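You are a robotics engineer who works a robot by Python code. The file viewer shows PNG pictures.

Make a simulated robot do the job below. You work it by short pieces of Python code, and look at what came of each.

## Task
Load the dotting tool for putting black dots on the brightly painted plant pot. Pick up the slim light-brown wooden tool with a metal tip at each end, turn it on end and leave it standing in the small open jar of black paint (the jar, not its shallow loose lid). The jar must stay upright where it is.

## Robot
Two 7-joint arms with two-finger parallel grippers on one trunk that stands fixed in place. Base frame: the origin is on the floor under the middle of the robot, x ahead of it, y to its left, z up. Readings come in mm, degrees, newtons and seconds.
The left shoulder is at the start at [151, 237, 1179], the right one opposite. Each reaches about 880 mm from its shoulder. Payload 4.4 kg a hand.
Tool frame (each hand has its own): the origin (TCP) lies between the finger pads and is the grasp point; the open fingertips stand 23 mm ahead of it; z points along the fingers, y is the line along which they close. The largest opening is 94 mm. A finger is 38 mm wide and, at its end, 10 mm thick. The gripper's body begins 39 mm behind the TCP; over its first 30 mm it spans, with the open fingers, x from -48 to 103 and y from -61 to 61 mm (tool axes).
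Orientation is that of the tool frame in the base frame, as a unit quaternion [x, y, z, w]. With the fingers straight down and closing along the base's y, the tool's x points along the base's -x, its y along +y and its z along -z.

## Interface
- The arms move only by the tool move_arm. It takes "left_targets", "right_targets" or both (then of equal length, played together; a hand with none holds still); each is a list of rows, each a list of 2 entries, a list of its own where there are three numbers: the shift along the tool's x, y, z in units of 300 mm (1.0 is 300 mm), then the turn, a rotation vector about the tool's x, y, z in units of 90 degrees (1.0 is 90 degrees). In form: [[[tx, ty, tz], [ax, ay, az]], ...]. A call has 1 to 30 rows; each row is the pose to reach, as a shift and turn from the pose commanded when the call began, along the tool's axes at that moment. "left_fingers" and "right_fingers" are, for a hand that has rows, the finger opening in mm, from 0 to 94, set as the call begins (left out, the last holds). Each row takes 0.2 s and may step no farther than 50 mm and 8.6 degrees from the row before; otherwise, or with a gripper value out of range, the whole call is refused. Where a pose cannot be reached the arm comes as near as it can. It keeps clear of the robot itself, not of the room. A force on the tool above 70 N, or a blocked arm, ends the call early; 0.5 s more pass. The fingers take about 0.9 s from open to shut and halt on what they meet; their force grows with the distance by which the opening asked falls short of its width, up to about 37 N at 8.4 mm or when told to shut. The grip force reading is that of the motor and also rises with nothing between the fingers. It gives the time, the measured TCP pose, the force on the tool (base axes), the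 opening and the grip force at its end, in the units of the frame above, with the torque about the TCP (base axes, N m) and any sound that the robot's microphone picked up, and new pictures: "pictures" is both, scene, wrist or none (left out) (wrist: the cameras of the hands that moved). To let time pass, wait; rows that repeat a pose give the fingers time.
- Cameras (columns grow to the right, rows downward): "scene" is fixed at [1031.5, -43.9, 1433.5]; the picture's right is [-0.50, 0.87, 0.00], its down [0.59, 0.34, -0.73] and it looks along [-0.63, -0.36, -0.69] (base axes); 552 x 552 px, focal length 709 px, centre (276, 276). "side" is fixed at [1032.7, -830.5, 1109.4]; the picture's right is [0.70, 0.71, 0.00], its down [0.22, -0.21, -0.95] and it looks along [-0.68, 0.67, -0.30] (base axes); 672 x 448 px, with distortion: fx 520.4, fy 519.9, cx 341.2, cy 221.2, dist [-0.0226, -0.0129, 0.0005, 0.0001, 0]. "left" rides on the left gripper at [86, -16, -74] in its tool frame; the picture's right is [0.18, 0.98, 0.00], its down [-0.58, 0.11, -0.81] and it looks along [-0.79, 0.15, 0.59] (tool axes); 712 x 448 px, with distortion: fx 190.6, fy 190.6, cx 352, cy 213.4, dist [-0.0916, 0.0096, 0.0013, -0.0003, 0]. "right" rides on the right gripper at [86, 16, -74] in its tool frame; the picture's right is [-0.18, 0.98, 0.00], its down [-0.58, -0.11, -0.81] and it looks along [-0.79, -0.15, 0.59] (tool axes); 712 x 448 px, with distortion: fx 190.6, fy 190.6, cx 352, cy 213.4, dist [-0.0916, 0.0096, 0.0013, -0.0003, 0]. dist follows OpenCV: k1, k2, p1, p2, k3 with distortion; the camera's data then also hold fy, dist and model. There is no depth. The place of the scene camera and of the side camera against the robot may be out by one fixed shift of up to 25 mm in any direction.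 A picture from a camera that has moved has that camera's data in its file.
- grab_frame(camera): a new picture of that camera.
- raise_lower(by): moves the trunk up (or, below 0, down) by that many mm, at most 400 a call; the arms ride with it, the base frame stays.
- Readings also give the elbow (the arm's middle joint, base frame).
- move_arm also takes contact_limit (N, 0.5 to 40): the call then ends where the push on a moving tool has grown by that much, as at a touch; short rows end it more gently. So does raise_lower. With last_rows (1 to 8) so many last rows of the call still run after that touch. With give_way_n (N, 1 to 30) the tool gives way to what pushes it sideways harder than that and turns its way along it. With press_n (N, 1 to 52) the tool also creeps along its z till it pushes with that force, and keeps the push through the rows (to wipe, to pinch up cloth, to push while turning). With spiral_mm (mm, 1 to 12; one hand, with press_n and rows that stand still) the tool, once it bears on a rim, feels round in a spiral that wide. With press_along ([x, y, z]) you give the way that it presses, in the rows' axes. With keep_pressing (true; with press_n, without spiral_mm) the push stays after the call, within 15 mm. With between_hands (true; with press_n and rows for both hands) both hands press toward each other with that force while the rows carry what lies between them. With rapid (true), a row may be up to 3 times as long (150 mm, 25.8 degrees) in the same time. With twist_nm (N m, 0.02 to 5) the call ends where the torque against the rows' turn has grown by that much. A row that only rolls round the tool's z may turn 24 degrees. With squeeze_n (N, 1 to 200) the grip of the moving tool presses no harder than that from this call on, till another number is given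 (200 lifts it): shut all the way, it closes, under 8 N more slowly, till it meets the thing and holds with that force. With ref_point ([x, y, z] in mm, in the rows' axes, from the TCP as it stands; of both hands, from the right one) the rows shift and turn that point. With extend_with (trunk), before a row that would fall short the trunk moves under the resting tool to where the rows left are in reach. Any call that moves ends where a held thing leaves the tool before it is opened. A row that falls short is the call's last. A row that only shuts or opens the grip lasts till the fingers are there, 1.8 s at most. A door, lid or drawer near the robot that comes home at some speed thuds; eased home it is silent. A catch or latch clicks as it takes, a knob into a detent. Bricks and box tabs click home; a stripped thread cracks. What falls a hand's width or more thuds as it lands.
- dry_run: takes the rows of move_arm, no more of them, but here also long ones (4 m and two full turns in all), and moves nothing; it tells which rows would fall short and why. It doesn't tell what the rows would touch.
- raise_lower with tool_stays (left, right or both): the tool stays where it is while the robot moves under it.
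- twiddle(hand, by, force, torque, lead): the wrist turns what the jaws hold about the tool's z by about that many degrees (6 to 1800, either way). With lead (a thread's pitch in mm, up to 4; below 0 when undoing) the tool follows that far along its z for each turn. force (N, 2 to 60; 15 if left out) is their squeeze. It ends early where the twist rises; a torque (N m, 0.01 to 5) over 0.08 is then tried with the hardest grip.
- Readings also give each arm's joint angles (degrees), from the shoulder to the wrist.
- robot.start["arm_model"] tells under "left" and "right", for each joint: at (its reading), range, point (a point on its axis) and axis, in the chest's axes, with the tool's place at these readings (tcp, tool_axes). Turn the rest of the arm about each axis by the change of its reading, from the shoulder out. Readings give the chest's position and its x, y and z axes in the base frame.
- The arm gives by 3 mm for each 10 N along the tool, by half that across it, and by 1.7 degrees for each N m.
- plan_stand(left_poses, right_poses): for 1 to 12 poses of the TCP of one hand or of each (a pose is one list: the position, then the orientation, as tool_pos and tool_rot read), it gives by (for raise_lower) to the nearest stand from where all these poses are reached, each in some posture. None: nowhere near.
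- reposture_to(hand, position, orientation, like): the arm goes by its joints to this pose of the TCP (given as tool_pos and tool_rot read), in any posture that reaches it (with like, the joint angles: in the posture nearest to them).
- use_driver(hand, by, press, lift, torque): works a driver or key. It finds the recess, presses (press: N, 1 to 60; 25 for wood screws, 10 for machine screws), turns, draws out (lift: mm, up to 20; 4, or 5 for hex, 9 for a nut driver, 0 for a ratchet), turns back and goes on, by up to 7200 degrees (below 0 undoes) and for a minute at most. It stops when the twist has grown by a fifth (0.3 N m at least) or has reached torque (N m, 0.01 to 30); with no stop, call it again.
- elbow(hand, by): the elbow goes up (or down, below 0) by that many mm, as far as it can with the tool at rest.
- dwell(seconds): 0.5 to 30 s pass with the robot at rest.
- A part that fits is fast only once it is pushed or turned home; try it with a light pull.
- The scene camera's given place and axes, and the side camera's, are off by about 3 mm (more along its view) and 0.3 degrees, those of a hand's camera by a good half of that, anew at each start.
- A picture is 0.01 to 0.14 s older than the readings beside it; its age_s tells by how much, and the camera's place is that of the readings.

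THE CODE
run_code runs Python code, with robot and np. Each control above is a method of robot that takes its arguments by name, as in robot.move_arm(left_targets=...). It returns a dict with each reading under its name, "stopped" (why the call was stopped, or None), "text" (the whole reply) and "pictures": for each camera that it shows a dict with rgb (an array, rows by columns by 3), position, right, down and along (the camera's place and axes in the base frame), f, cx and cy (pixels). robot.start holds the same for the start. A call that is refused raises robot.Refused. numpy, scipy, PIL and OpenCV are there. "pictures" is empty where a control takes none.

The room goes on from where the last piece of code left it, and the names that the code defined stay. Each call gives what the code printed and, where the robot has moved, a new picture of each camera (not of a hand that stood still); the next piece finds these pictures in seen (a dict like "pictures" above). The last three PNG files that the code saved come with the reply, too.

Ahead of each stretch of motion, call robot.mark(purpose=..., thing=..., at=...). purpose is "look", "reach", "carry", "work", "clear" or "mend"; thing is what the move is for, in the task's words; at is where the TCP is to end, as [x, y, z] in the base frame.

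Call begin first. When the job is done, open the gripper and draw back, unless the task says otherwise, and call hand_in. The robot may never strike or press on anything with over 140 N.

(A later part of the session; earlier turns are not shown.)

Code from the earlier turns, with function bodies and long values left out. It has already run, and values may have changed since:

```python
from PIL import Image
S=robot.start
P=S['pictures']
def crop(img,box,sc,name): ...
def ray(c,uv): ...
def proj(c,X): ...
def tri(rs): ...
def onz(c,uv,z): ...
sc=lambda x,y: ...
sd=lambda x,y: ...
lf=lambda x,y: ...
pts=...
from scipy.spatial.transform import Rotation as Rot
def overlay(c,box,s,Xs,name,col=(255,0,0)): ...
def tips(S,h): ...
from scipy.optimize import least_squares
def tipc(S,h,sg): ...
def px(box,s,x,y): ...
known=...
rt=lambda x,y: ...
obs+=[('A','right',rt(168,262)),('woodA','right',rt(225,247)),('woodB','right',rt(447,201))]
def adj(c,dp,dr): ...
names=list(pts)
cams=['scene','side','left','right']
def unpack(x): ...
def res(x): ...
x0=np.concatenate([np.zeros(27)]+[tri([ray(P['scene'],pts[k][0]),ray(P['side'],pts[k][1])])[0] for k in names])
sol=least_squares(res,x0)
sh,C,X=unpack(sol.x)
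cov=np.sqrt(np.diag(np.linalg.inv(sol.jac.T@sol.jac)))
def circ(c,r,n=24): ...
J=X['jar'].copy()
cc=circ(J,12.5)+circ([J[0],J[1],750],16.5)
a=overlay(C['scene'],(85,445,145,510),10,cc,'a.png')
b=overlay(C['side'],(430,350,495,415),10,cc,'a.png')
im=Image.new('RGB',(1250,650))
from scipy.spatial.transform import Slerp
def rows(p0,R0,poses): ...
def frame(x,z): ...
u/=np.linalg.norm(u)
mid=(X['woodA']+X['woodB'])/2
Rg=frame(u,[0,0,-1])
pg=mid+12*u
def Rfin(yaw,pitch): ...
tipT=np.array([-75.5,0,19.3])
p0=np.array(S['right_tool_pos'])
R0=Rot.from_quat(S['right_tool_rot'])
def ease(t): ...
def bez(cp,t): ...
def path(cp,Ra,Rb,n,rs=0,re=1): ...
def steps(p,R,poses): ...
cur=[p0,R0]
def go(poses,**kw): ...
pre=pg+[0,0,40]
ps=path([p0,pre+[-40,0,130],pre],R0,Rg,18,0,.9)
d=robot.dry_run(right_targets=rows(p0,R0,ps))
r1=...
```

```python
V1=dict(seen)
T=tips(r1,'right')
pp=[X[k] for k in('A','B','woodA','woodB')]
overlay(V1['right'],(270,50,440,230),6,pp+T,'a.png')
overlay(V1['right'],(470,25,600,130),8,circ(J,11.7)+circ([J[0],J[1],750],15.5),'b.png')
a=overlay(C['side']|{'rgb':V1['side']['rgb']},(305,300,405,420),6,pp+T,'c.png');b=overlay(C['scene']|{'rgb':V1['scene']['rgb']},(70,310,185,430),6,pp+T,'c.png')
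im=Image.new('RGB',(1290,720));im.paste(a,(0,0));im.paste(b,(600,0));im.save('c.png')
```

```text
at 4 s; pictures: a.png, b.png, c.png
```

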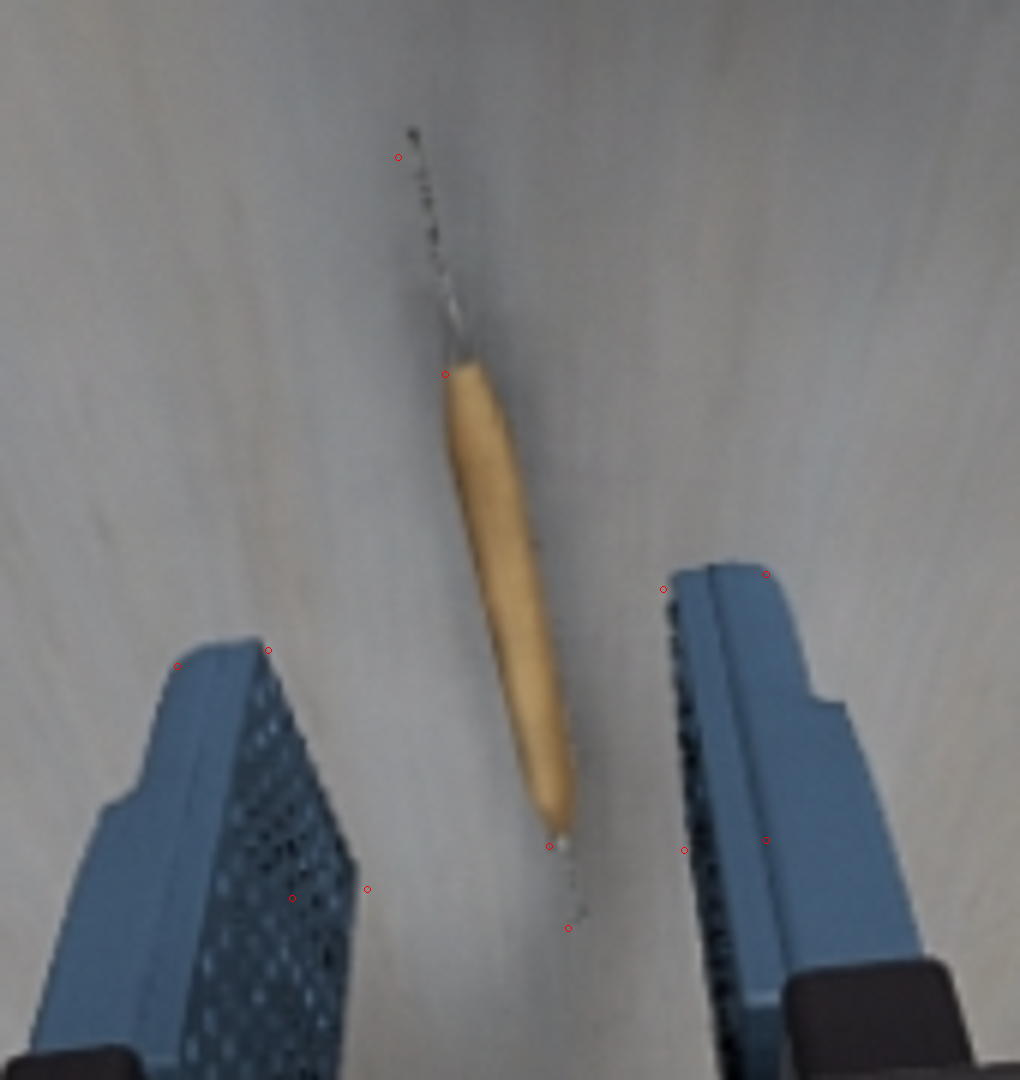

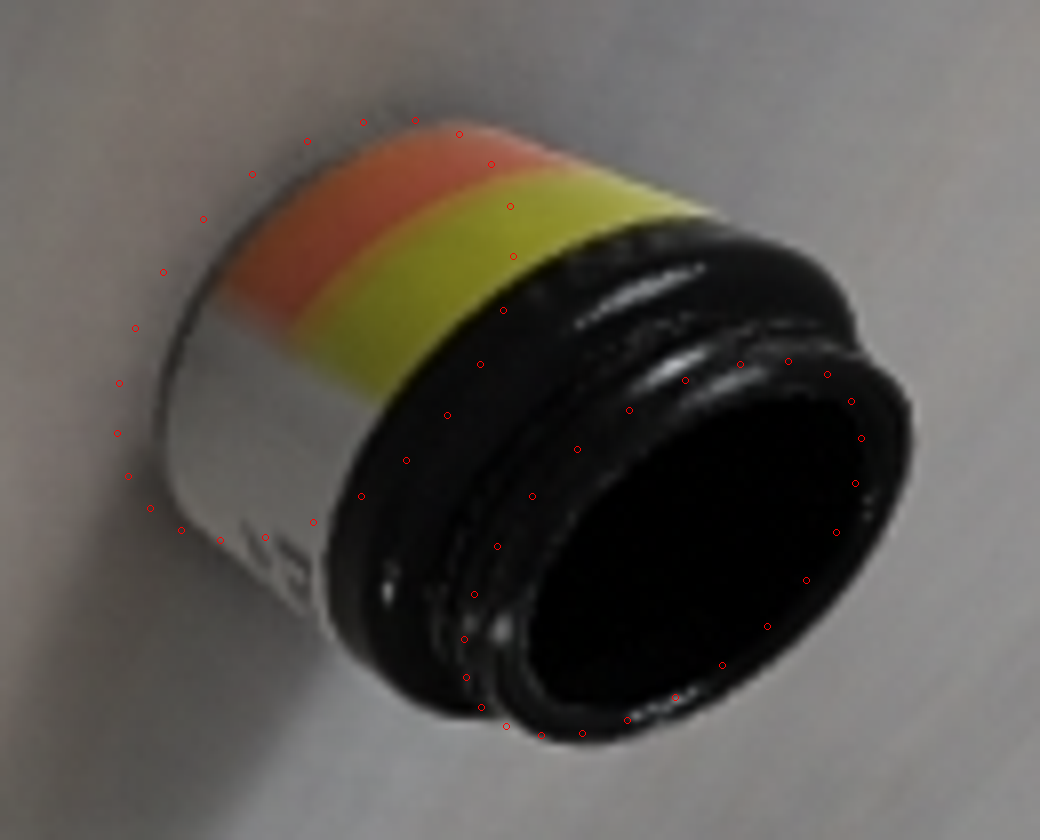

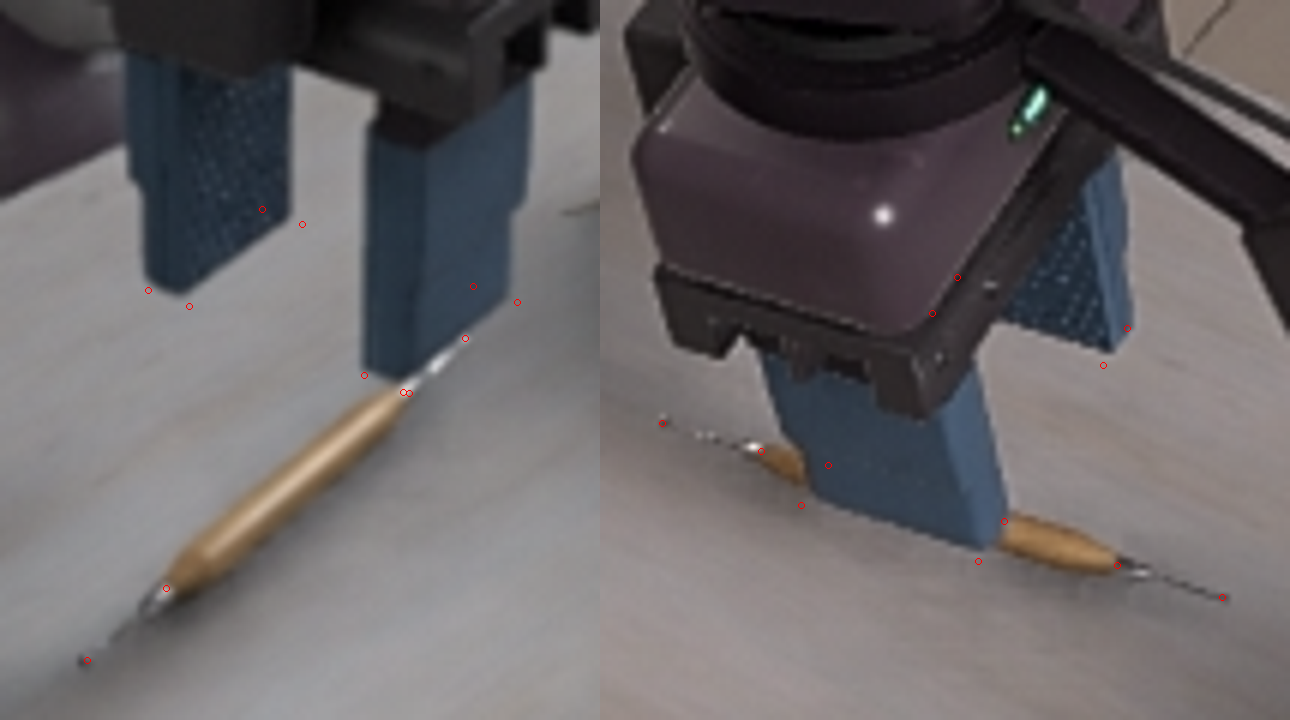

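```python
def tp(r,v,h='right'): return np.array(r[h+'_tool_pos'])+Rot.from_quat(r[h+'_tool_rot']).apply(v)
g=r1['right_finger_gap']/2
known2=known+[('side',tipc(r1,'right',-1),px((305,300),6,218.5,247.5)),('side',tipc(r1,'right',1),px((305,300),6,437,332)),
('scene',tp(r1,[0,g+9.5,22.5]),px((70,310),6,298.5,523.5)),('scene',tp(r1,[19,-g-.5,23]),px((70,310),6,513,352))]
w=lambda x,y:px((270,50),6,x,y)
known2+=[('r1',tp(r1,[19,-g-.6,23]),w(262,638)),('r1',tp(r1,[-19,-g-.6,23]),w(356,868)),('r1',tp(r1,[19,g+.6,23]),w(673,573))]
obs2=obs+[('B','r1',w(413,133)),('woodB','r1',w(463,366)),('woodA','r1',w(558,835)),('A','r1',w(583,913))]
rimo=[px((470,25),8,*q) for q in[(912,440),(870,365),(890,530),(830,610),(760,675),(680,722),(590,745),(520,720),(490,670)]]
rimi=[px((470,25),8,*q) for q in[(528,640),(545,565),(600,490),(680,428),(770,397),(840,405),(868,450),(570,705),(620,708)]]
def handcam(c,r,e):
    R=Rot.from_quat(r['right_tool_rot']);return adj(c,R.apply(e[:3]),R.apply(e[3:]))
def unpack2(x):
    sh,C,X=unpack(x);e=x[21:27]
    C['right']=handcam(P['right'],S,e);C['r1']=handcam(V1['right'],r1,e)
    return sh,C,X
def res2(x):
    sh,C,X=unpack2(x);r=list(sh/20)
    for i in range(4):
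        e=x[3+6*i:9+6*i];s=1 if i<2 else .6
        r+=list(e[:3]/(2.2*s))+list(e[3:]/(.2*s))
    for k,Xk,uv in known2:r+=list((proj(C[k],Xk)[0]-uv)/(1.2 if k=='r1' else .7))
    for n,k,uv in obs2:r+=list((proj(C[k],X[n])[0]-uv)/.6)
    for rim,rad in((rimo,x[-2]),(rimi,x[-1])):
        for uv in rim:r.append((np.linalg.norm(onz(C['r1'],uv,X['jar'][2])-X['jar'])-rad)/.6)
    return np.array(r)
sol2=least_squares(res2,np.r_[sol.x,12,10]);sh,C,X=unpack2(sol2.x)
print(sh,sol2.cost,sol2.x[3:27].reshape(4,6).round(2).tolist(),sol2.x[-2:])
cov=np.sqrt(np.diag(np.linalg.inv(sol2.jac.T@sol2.jac)))
for i,k in enumerate(names):print(k,X[k],cov[27+3*i:30+3*i])
for a,b in(((455,460),(514,450)),((482,600),(541,590)),((520,760),(574,752))):
    print('dia',np.linalg.norm(onz(C['r1'],w(*a),754)-onz(C['r1'],w(*b),754)),onz(C['r1'],w(*a),754))
R1=Rot.from_quat(r1['right_tool_rot'])
print('cam in tool',R1.inv().apply(V1['right']['position']-np.array(r1['right_tool_pos'])))
for z in(747,748.5,750):
    print(z,[round(np.linalg.norm((onz(C['r1'],px((470,25),8,*q),z)-X['jar'])[:2]),1) for q in[(158,420),(175,340),(230,250),(300,182)]])
```

```text
[11.6 16.9  9.8] 29.35083233044005 [[2.13, 1.72, 2.33, 0.03, -0.05, -0.28], [-1.99, -1.52, -2.21, -0.08, -0.01, 0.15], [0.34, 0.44, -0.22, 0.08, -0.04, 0.03], [-0.88, -0.22, -0.85, 0.05, -0.16, -0.06]] [12.5 10. ]
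A [ 689.8 -504.8  753.7] [0.5 0.6 0.7]
B [ 668.5 -378.9  754.9] [0.4 0.5 0.8]
woodA [ 685.5 -481.7  754.9] [0.5 0.6 0.7]
woodB [ 672.5 -402.8  754.6] [0.4 0.5 0.7]
jar [ 779.2 -373.7  792.3] [0.5 0.5 0.6]
lid [ 711.5 -317.2  761.3] [0.7 0.6 0.9]
pick [ 646.2 -318.1  750.9] [0.7 0.6 0.9]
dia 7.398131224448491 [ 671.  -415.2  754. ]
dia 8.204145712672533 [ 673.7 -435.8  754. ]
dia 8.567556490102216 [ 678.9 -465.5  754. ]
cam in tool [ 86.9  16.  -73.1]
747 [np.float64(13.4), np.float64(12.3), np.float64(11.7), np.float64(12.2)]
748.5 [np.float64(13.9), np.float64(13.2), np.float64(12.7), np.float64(13.0)]
750 [np.float64(14.5), np.float64(14.1), np.float64(13.7), np.float64(13.9)]
at 4 s; pictures: none, as the robot has not moved
```

```python
J=X['jar'].copy()
u=X['B']-X['A'];u[2]=0;u/=np.linalg.norm(u)
mid=(X['woodA']+X['woodB'])/2
Rg=frame(u,[0,0,-1]);pg=mid+10*u;pg[2]=774.2
ps=path([cur[0],pg+[0,0,20],pg],cur[1],Rg,7,0,.7)
r2=go(ps,contact_limit=4)
```

```text
stopped: None
t: 6.2
right_tool_pos: [677.5, -431.9, 773.4]
right_tool_rot: [0.643, 0.766, 0.001, -0.001]
right_contact_force: [0.9, 0.3, -0.2]
right_wrist_torque: [0.02, -0.01, 0.0]
right_finger_gap: 40.4
right_gripper_force: 0.1
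right_joint angles: [50.3, 58.4, -38.5, 74.2, 67.0, -80.2, 98.8]
right_elbow: [345.5, -509.8, 1007.3]
right joints allow a turn about the tool's z of: [120.0, -270.0]
trunk travel left (down, up): [-175.0, 213.0]
chest position: [105.5, 1.7, 1166.9]
chest axes: [[0.9578, 0.0, -0.2874], [0.0, 1.0, 0.0], [0.2874, 0.0, 0.9578]]
aim [ 677.3 -432.4  774.2] rot err [-0.   0.2 -0.3]
at 6 s; pictures: scene, right, side
```

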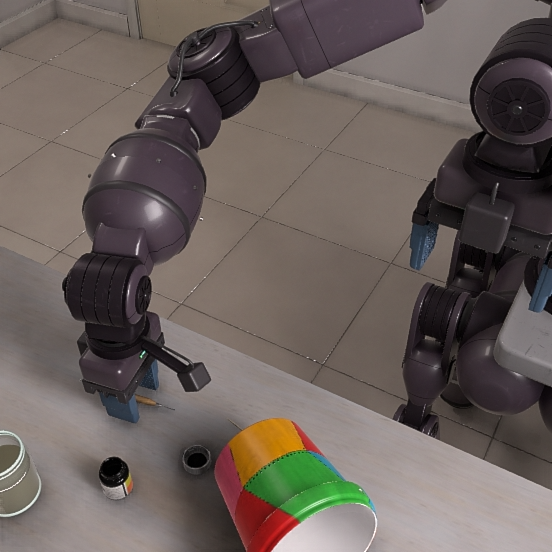

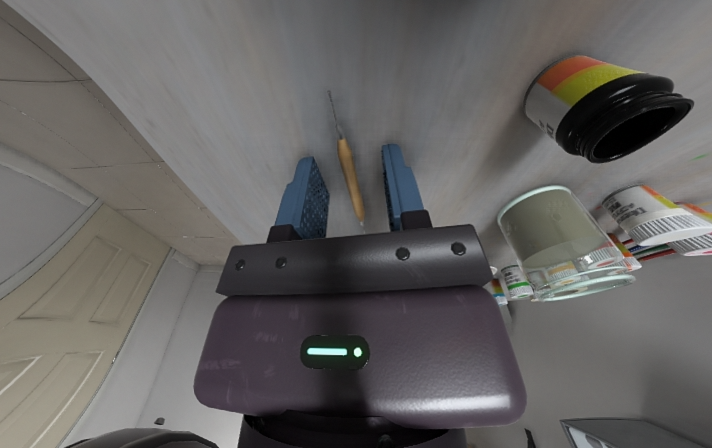

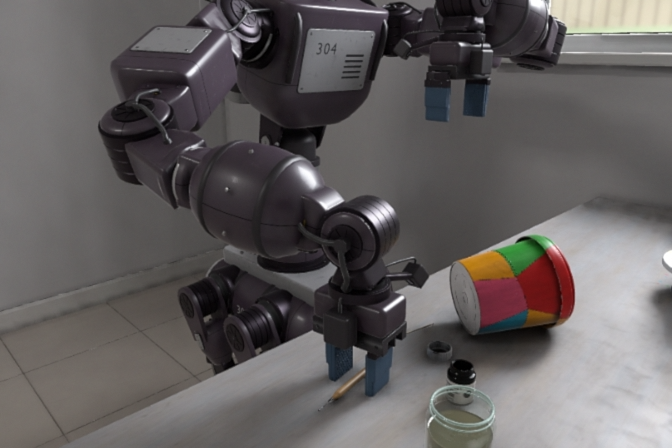

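```python
V2=dict(seen);e=sol2.x[21:27]
c2=handcam(V2['right'],r2,e)
pp=[X[k] for k in('A','B','woodA','woodB')]
overlay(c2,(270,70,440,250),6,pp+tips(r2,'right'),'a.png')
overlay(c2,(510,40,712,180),6,circ(J,12.5)+circ([J[0],J[1],750],15),'b.png')
overlay(C['side']|{'rgb':V2['side']['rgb']},(305,330,405,420),9,pp+tips(r2,'right'),'c.png')
```

```text
at 6 s; pictures: a.png, b.png, c.png
```

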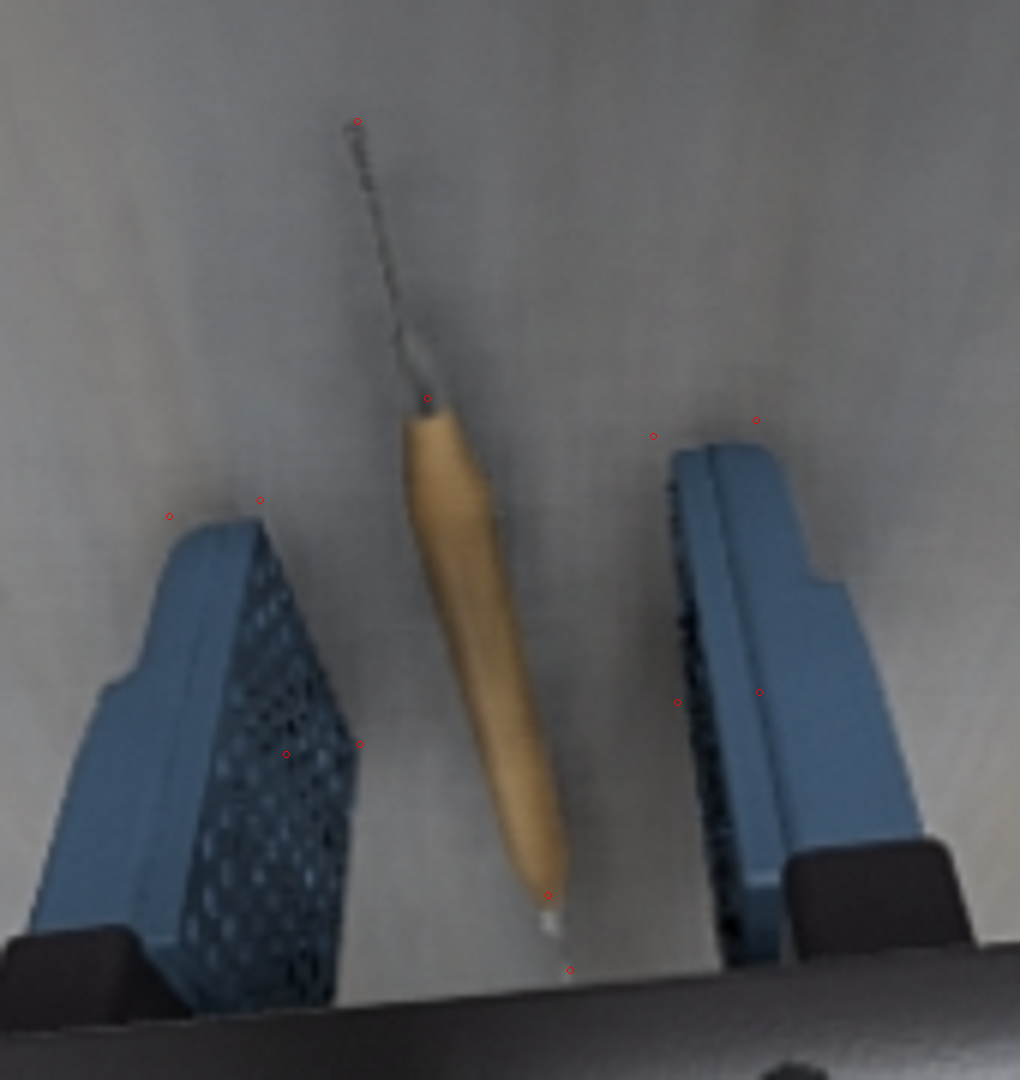

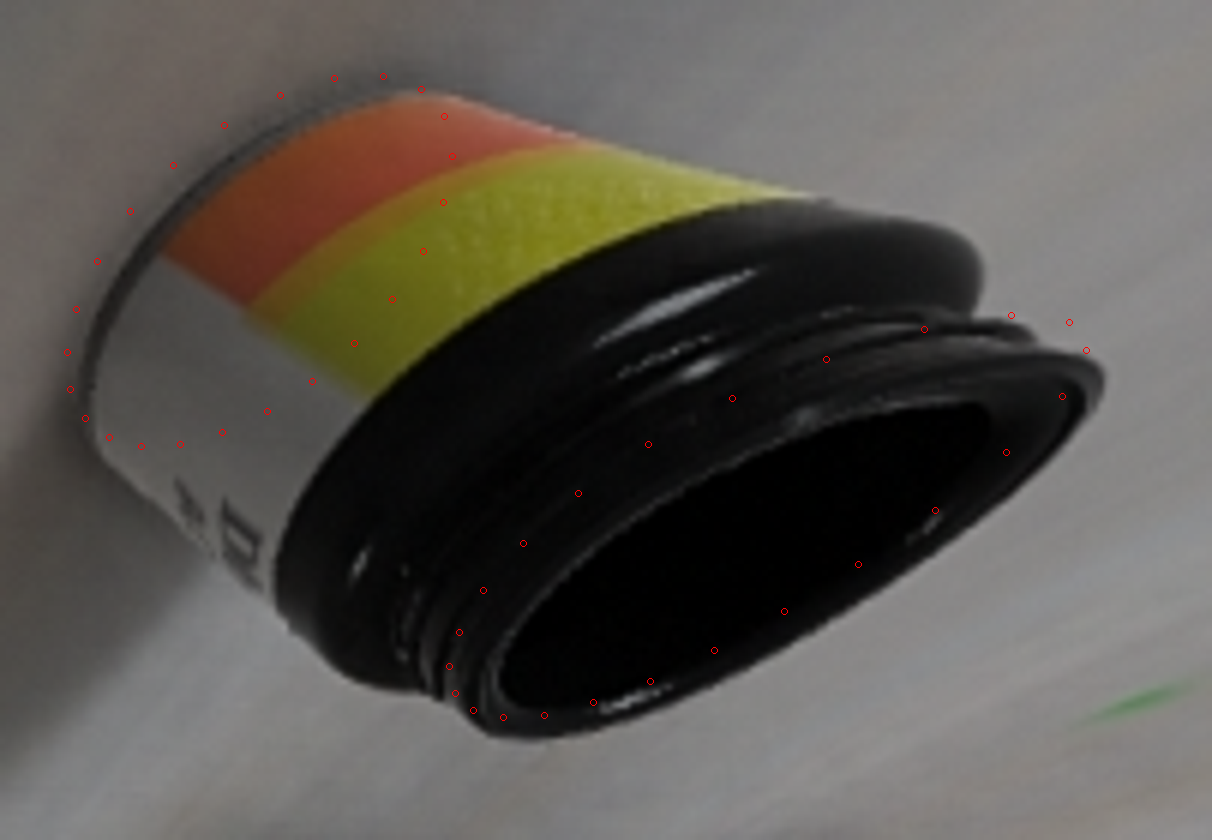

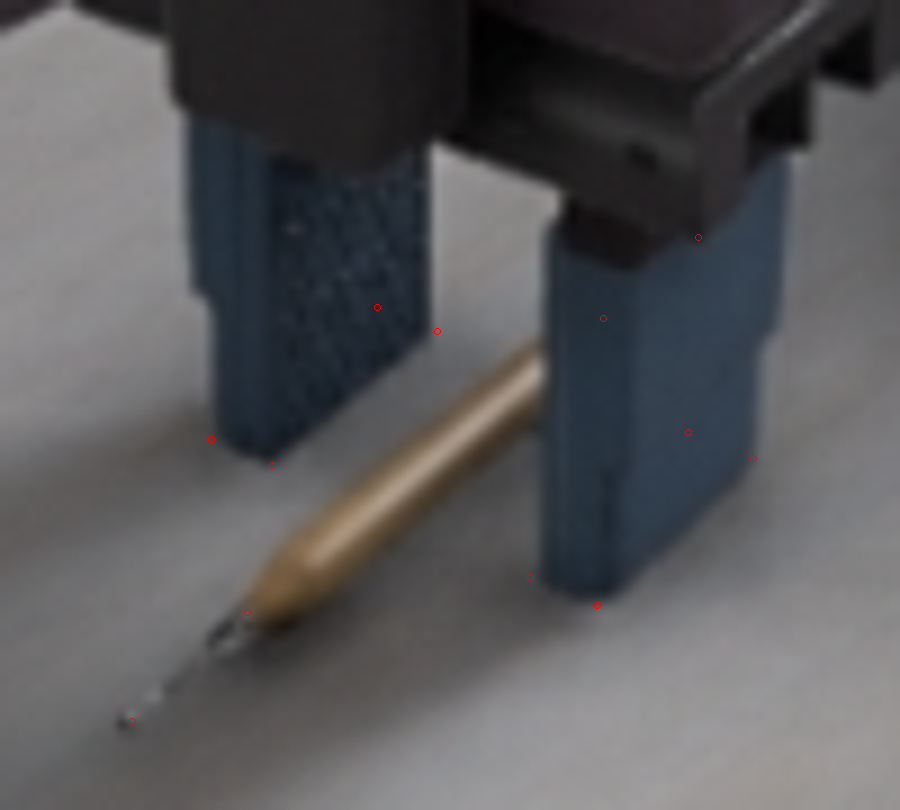

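```python
r3=go([(cur[0],cur[1])],right_fingers=0,squeeze_n=18)
f=robot.grab_frame(camera='right')['pictures']['right']
crop(f['rgb'],(270,70,440,250),6,'a.png')
```

```text
stopped: None
t: 8.2
right_tool_pos: [677.3, -432.0, 773.3]
right_tool_rot: [0.643, 0.766, 0.001, -0.001]
right_contact_force: [0.2, -0.3, 1.9]
right_mean force: [0.2, -0.14, 0.44]
right_wrist_torque: [0.0, -0.04, 0.04]
right_finger_gap: 6.7
right_gripper_force: 30.3
right_joint angles: [50.3, 58.4, -38.5, 74.2, 67.0, -80.2, 98.8]
right_elbow: [345.5, -509.8, 1007.3]
right joints allow a turn about the tool's z of: [120.0, -270.0]
trunk travel left (down, up): [-175.0, 213.0]
chest position: [105.4, 1.7, 1166.9]
chest axes: [[0.9578, 0.0, -0.2874], [0.0, 1.0, 0.0], [0.2874, 0.0, 0.9578]]
aim [ 677.3 -432.4  774.2] rot err [-0.   0.2 -0.3]
at 8 s; pictures: scene, right, side, a.png
```

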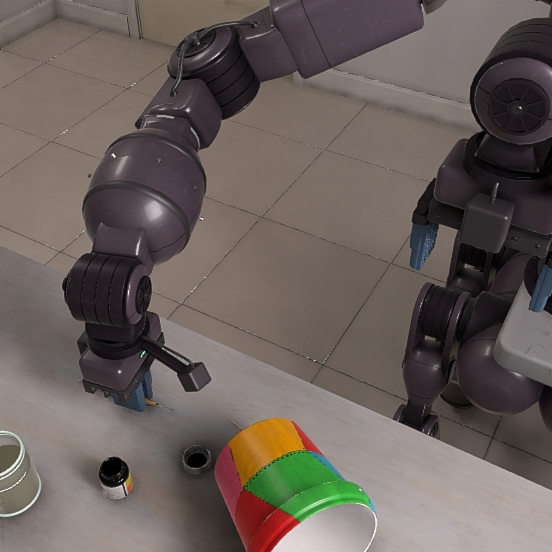

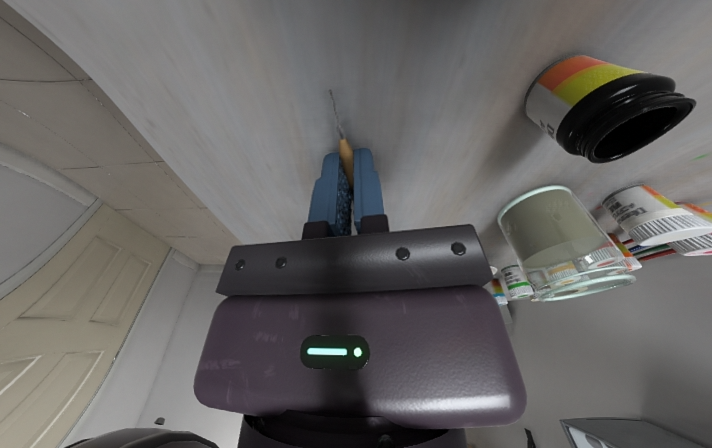

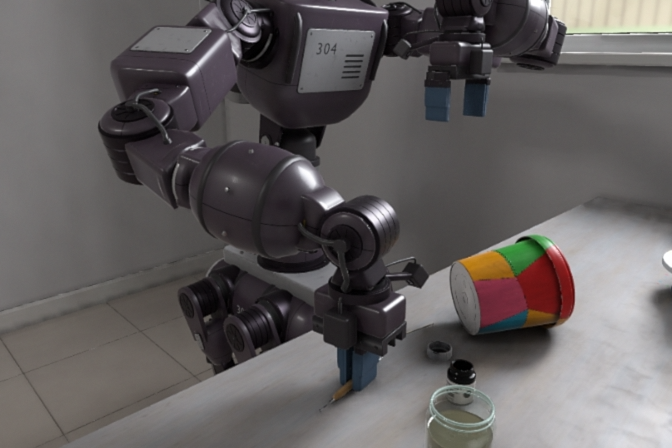

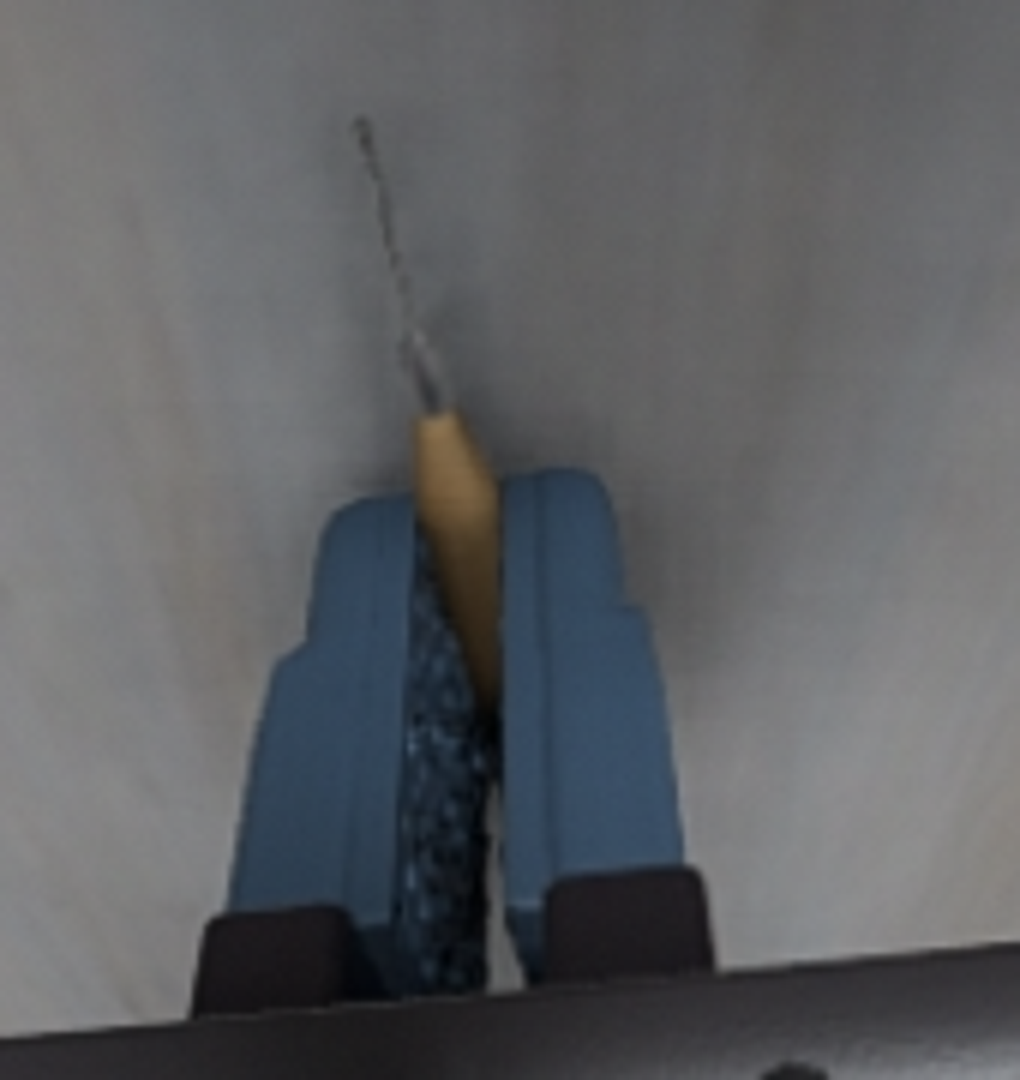

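```python
R3=Rot.from_quat(r3['right_tool_rot']);p3=np.array(r3['right_tool_pos'])
tipT=R3.inv().apply(X['A']-p3);topT=R3.inv().apply(X['B']-p3);print(tipT,topT)
tipT[1]=0;topT[1]=0;tipT[2]=topT[2]=19
J=np.array([779.5,-374.2,793.])
Rf=Rfin(35,4.5)
hov=np.array([J[0],J[1],808])-Rf.apply(tipT)
ps=path([cur[0],cur[0]+[0,0,110],hov+[-25,-15,40],hov],cur[1],Rf,26,.1,.95)
print(steps(cur[0],cur[1],ps))
body=np.array([[x,y,z] for x in(-48,0,40) for y in(-61,0,61) for z in(-39,-69,-110)]+[[103,y,z] for y in(0,35) for z in(-55,-95)])
def dcyl(Q,c,r,top): return np.min(np.hypot(np.maximum(np.linalg.norm(Q[:,:2]-c,axis=1)-r,0),np.maximum(Q[:,2]-top,0)))
for p,R in ps[::2]+ps[-1:]:
    Q=p+R.apply(body);print(p,'tip',p+R.apply(tipT),'low %.0f glass %.0f pot %.0f'%(Q[:,2].min(),dcyl(Q,[839,-470],34,825),dcyl(Q,[745,-200],90,880)))
print(robot.dry_run(right_targets=rows(cur[0],cur[1],ps+[(hov-[0,0,56],Rf)]))['text'])
```

```text
[-73.9  -0.3  19.4] [53.8  0.5 18.6]
(np.float64(12.141482663254822), np.float64(7.004412827392405))
[ 677.3 -432.4  775.6] tip [ 689.7 -505.3  756.6] low 815 glass 60 pot 45
[ 677.6 -432.3  786.1] tip [ 689.9 -505.1  767. ] low 825 glass 59 pot 45
[ 679.1 -431.5  804.1] tip [ 689.7 -503.7  781.9] low 839 glass 62 pot 46
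[ 683.  -429.3  826.3] tip [ 690.2 -499.5  797.2] low 853 glass 71 pot 52
[ 690.3 -425.4  849. ] tip [ 693.3 -491.2  810.5] low 864 glass 83 pot 78
[ 700.7 -419.7  869.3] tip [ 700.2 -478.   820. ] low 870 glass 92 pot 108
[ 713.6 -412.7  884.9] tip [ 711.1 -460.4  825.4] low 872 glass 94 pot 125
[ 727.5 -405.1  894.7] tip [ 725.2 -440.   826.9] low 869 glass 89 pot 117
[ 740.8 -397.7  898.4] tip [ 740.6 -419.3  825.2] low 863 glass 78 pot 109
[ 752.  -391.4  897.1] tip [ 755.4 -400.9  821.4] low 856 glass 64 pot 97
[ 760.4 -386.6  892.6] tip [ 767.5 -386.6  816.6] low 849 glass 52 pot 83
[ 765.8 -383.5  887.3] tip [ 775.7 -377.6  811.8] low 843 glass 44 pot 74
[ 768.4 -381.9  883.7] tip [ 779.2 -374.4  808.5] low 839 glass 40 pot 71
[ 768.7 -381.7  883.2] tip [ 779.5 -374.2  808. ] low 838 glass 40 pot 70
every row is in reach
at 8 s; pictures: scene, side
```

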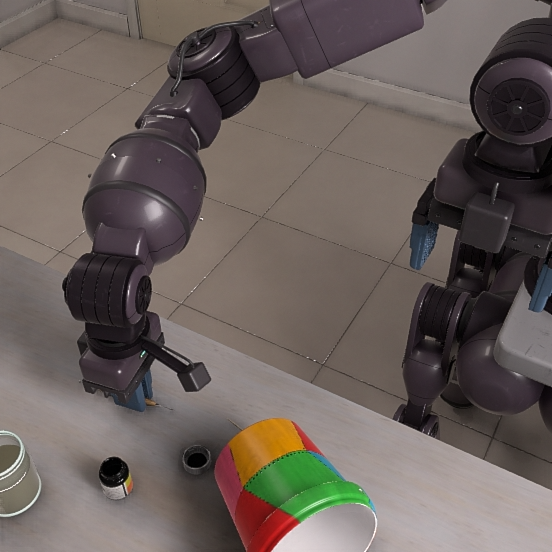

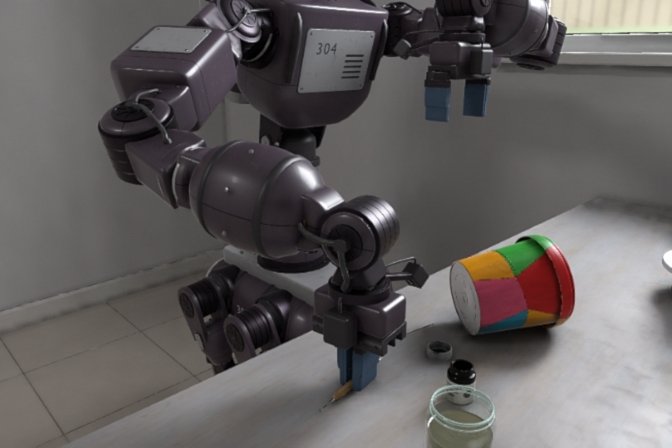

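```python
robot.mark(purpose='carry',thing='dotting tool into the small open jar of black paint',at=[float(v) for v in hov-[0,0,54]])
r4=go(ps)
```

```text
stopped: None
t: 13.7
right_tool_pos: [769.0, -380.5, 885.0]
right_tool_rot: [0.698, 0.223, 0.649, -0.206]
right_contact_force: [-0.3, -0.7, 0.3]
right_wrist_torque: [0.02, 0.02, -0.01]
right_finger_gap: 6.7
right_gripper_force: 30.3
right_joint angles: [35.1, 35.9, 4.7, 74.5, 107.4, -39.4, 105.9]
right_elbow: [293.8, -440.6, 882.6]
right joints allow a turn about the tool's z of: [90.0, -280.0]
trunk travel left (down, up): [-175.0, 213.0]
chest position: [105.7, 1.7, 1166.5]
chest axes: [[0.9575, 0.0, -0.2885], [0.0, 1.0, 0.0], [0.2885, 0.0, 0.9575]]
aim [ 768.7 -381.7  883.2] rot err [ 0.3  0.3 -0.1]
at 14 s; pictures: scene, right, side
```

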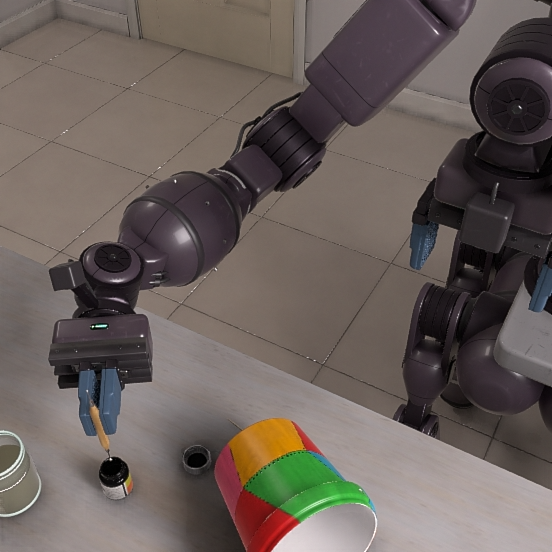

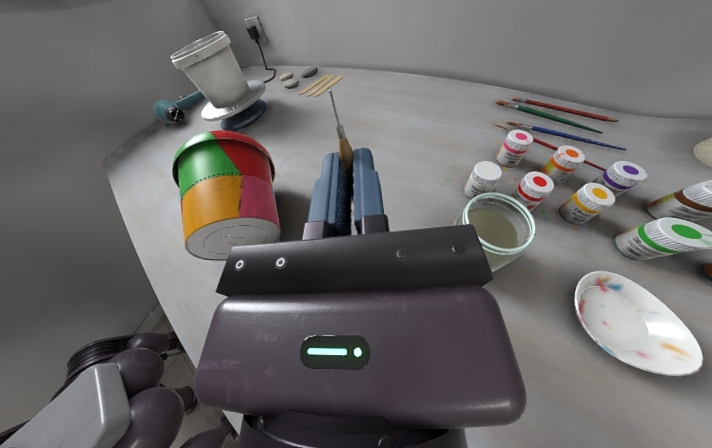

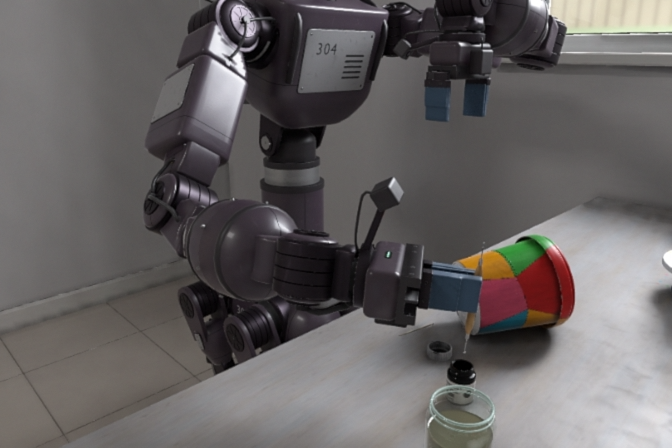

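```python
def avg(cam,n=6): return np.mean([robot.grab_frame(camera=cam)['pictures'][cam]['rgb'].astype(float) for _ in range(n)],0).astype(np.uint8)
Isd=avg('side');Isc=avg('scene')
tip=tp(r4,tipT);top=tp(r4,topT);wa=tp(r4,tipT+[23.5,0,0]);print(tip,top,wa)
mk=[tip,top,wa,J]+circ(J,12.5,12)
a=overlay(C['side']|{'rgb':Isd},(435,300,495,395),10,mk,'a.png');b=overlay(C['side']|{'rgb':Isd},(435,300,495,395),10,[],'a.png')
im=Image.new('RGB',(1200,950));im.paste(a,(0,0));im.paste(b,(600,0));im.save('a.png')
a=overlay(C['scene']|{'rgb':Isc},(75,380,135,500),9,mk,'b.png');b=overlay(C['scene']|{'rgb':Isc},(75,380,135,500),9,[],'b.png')
im=Image.new('RGB',(1080,1080));im.paste(a,(0,0));im.paste(b,(540,0));im.save('b.png')
crop(seen['right']['rgb'],(270,70,440,250),6,'c.png')
```

```text
[ 780.1 -372.8  809.9] [ 787.6 -367.2  937.3] [ 781.5 -371.8  833.4]
at 14 s; pictures: a.png, b.png, c.png
```

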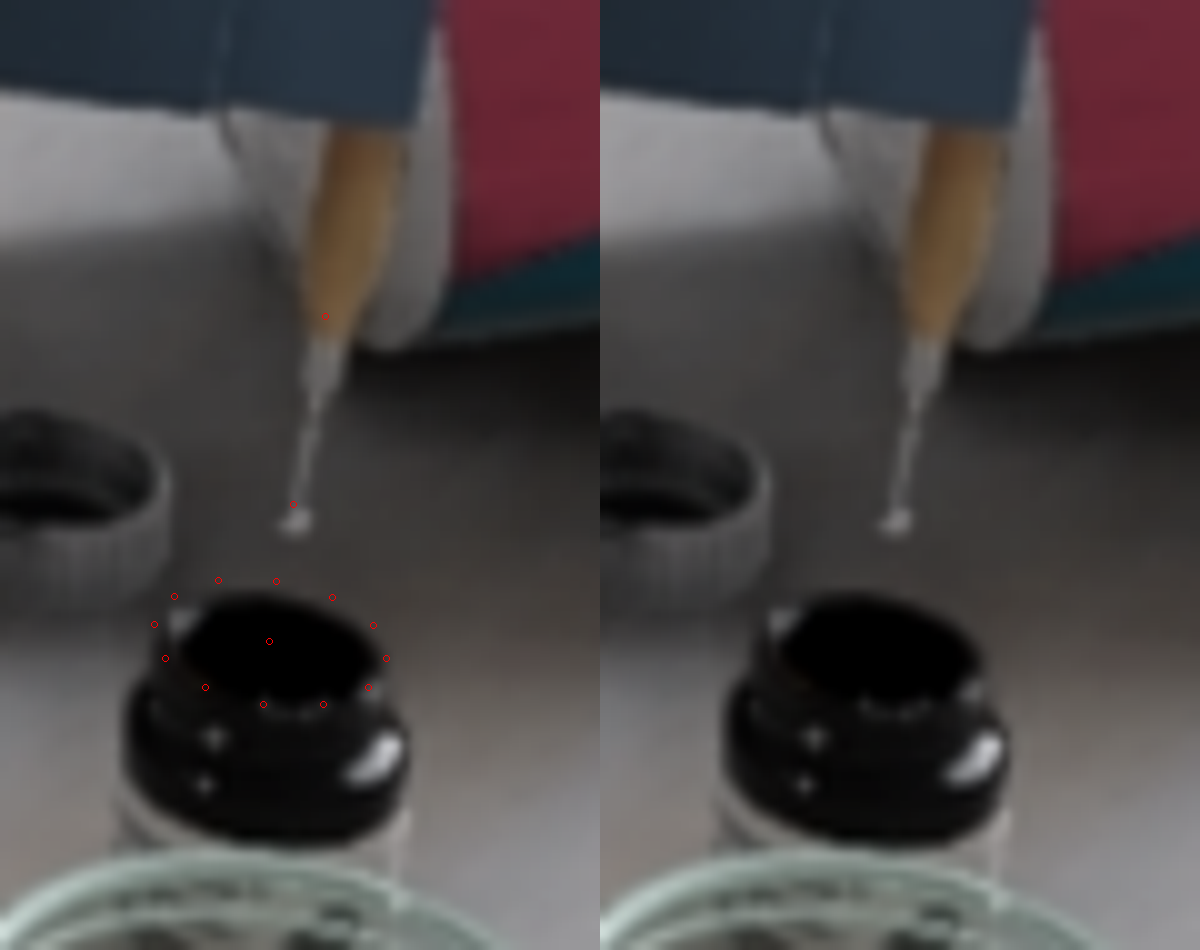

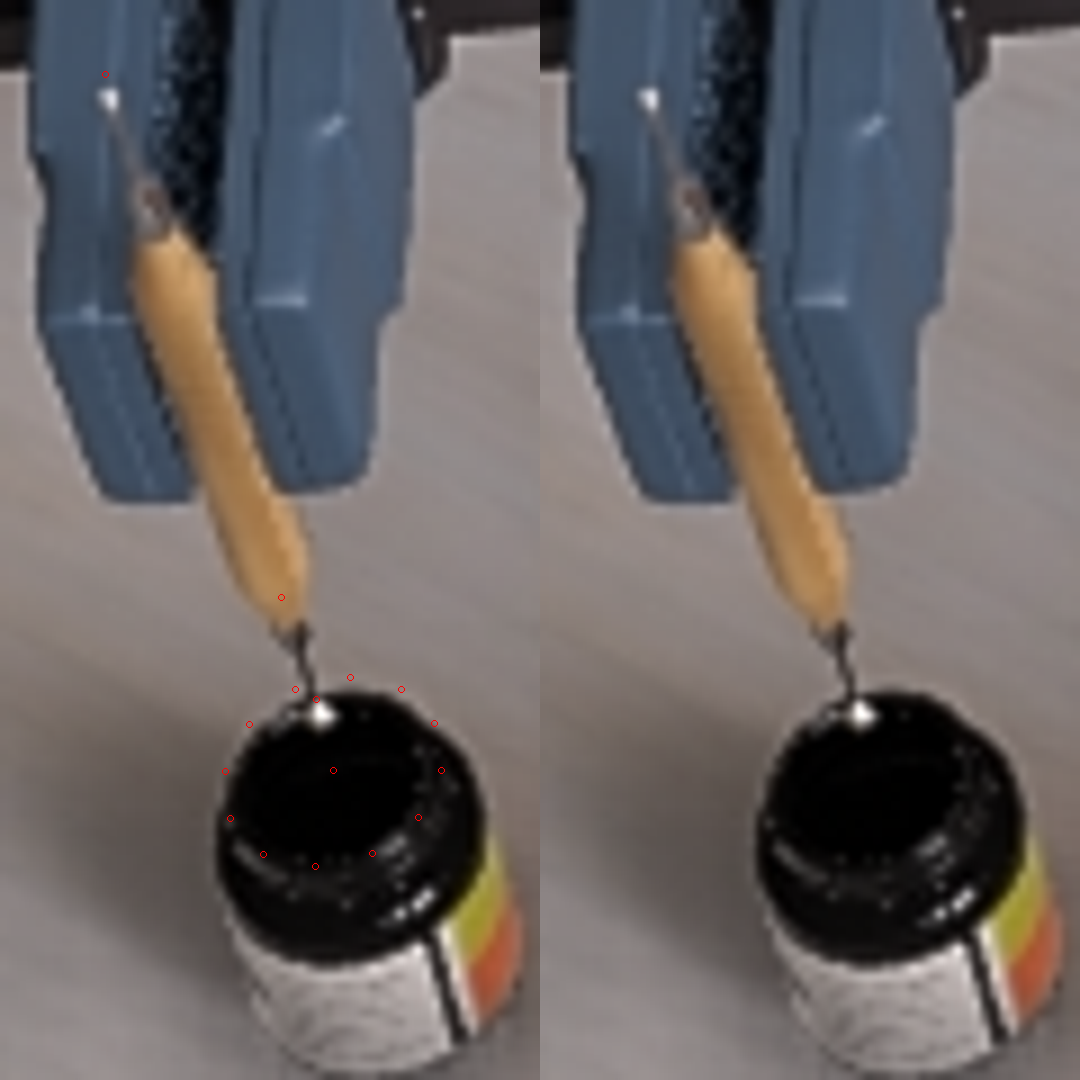

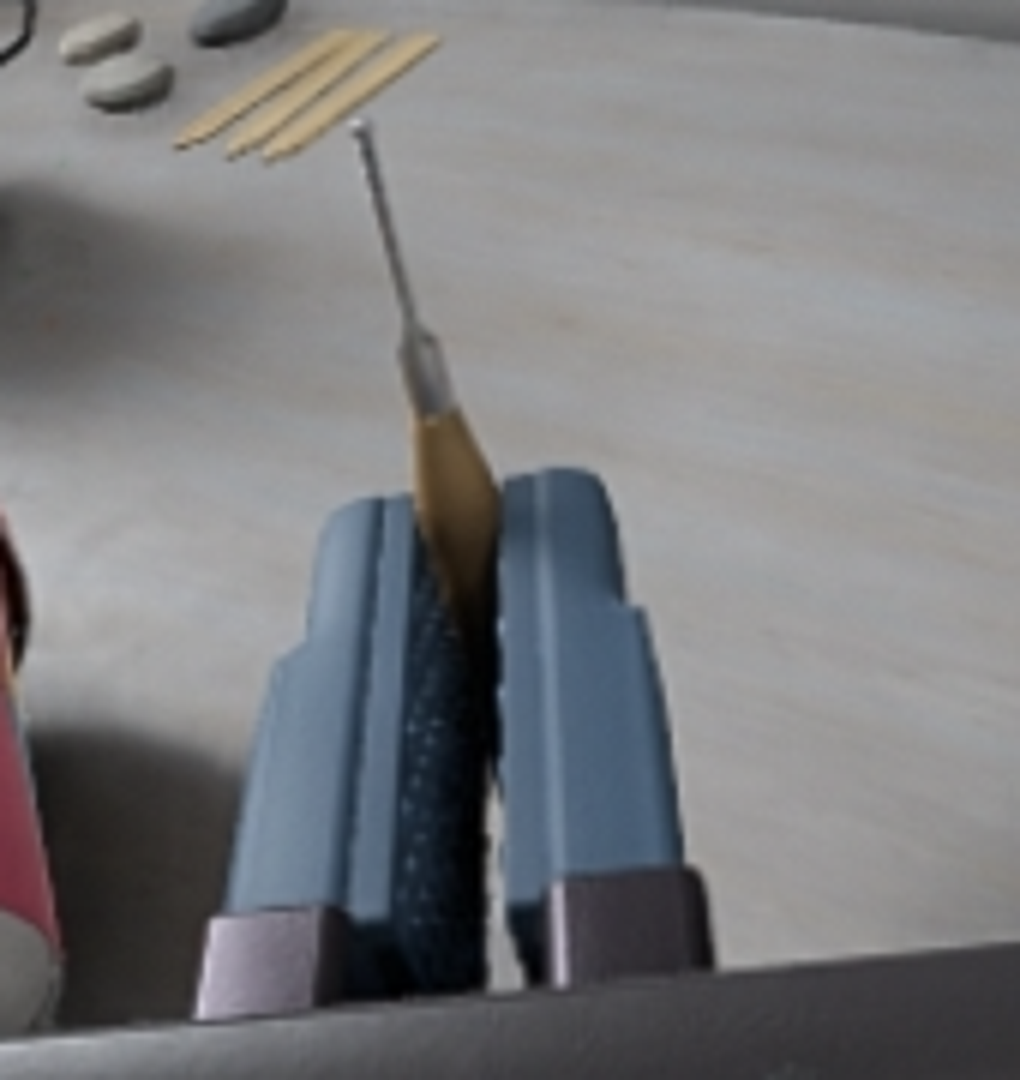

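```python
tm=tri([ray(C['side'],px((435,300),10,296,523)),ray(C['scene'],px((75,380),9,321,715))])
jm=tri([ray(C['side'],px((435,300),10,272,652)),ray(C['scene'],px((75,380),9,334,780))])
print(tm,jm)
hd=np.array([np.cos(np.radians(35)),np.sin(np.radians(35)),0])
dxy=jm[0]-tm[0]-0.5*hd;dxy[2]=0;print(dxy)
assert np.linalg.norm(dxy)<5
dz=np.cumsum([2,4,5,5,4,4,4,4,3.5,3,3,2.5,2,1.5,1.2,1,1,1,1,1,1,1])
dz=dz*(tm[0][2]-1.3-750.8)/dz[-1];print(dz)
ps=[(cur[0]+dxy*min(1,d/12)-[0,0,d],Rf) for d in dz]
r5=go(ps,contact_limit=2.5)
print('tip',tp(r5,tipT))
```

```text
(array([ 780.4, -372.3,  807.5]), [0.0, 0.0]) (array([ 779.9, -374.1,  791.7]), [0.1, 0.1])
[-1. -2.  0.]
[ 2.   6.  10.9 15.9 19.9 23.9 27.9 31.8 35.3 38.3 41.3 43.8 45.8 47.3
 48.5 49.5 50.5 51.5 52.5 53.4 54.4 55.4]
stopped: stopped in row 22 (right hand): the force on the tool changed by as much as was asked; the commanded pose now lies on the row's line, as far along as the tool got
t: 18.8
right_tool_pos: [767.8, -382.4, 829.2]
right_tool_rot: [0.698, 0.224, 0.648, -0.206]
right_contact_force: [0.1, 0.0, 0.5]
right_wrist_torque: [-0.01, -0.01, 0.01]
right_finger_gap: 6.7
right_gripper_force: 30.2
right_joint angles: [35.6, 31.3, 7.4, 66.5, 110.3, -43.1, 95.0]
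right_elbow: [298.0, -414.6, 866.7]
right joints allow a turn about the tool's z of: [100.0, -270.0]
trunk travel left (down, up): [-175.0, 213.0]
chest position: [105.7, 1.7, 1166.5]
chest axes: [[0.9575, 0.0, -0.2886], [0.0, 1.0, 0.0], [0.2886, 0.0, 0.9575]]
stopped in row 22 (right hand): the force on the tool changed by as much as was asked; the commanded pose now lies on the row's line, as far along as the tool got
aim [ 767.8 -383.8  827.7] rot err [ 0.4  0.2 -0.2]
tip [ 778.8 -374.8  754.1]
at 19 s; pictures: scene, right, side
```

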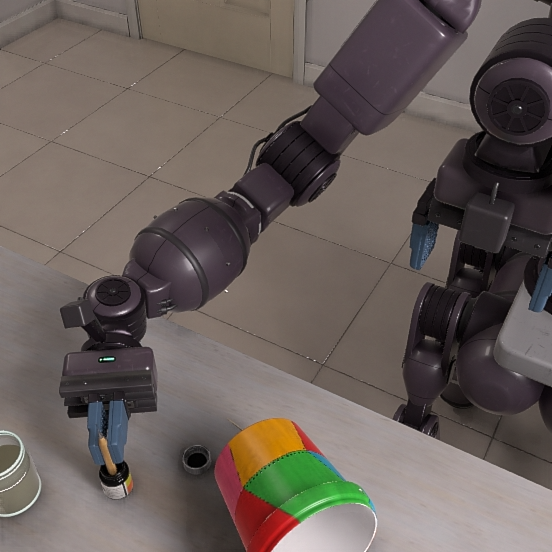

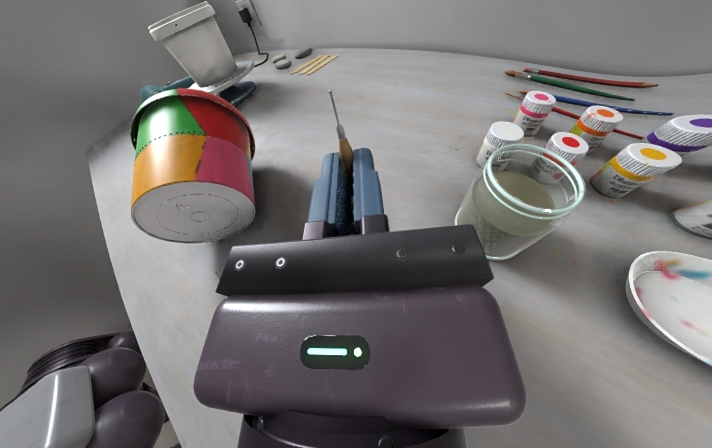

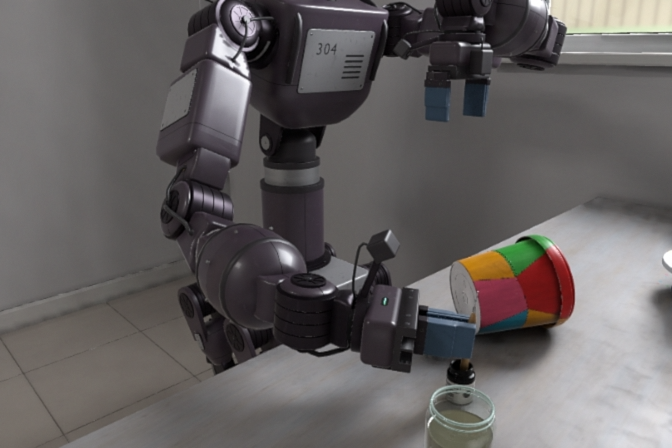

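```python
Isd5=avg('side');Isc5=avg('scene')
mk=circ(J,12.5,12)+circ([J[0],J[1],750],15,12)
def pair(cam,I1,I2,box,s,name):
    a=overlay(C[cam]|{'rgb':I1},box,s,mk,name);b=overlay(C[cam]|{'rgb':I2},box,s,mk,name)
    im=Image.new('RGB',(2*a.width,a.height));im.paste(a,(0,0));im.paste(b,(a.width,0));im.save(name)
pair('side',Isd,Isd5,(425,280,500,415),7,'a.png')
pair('scene',Isc,Isc5,(80,405,145,510),9,'b.png')
crop(seen['right']['rgb'],(270,70,440,250),6,'c.png')
```

```text
at 19 s; pictures: a.png, b.png, c.png
```

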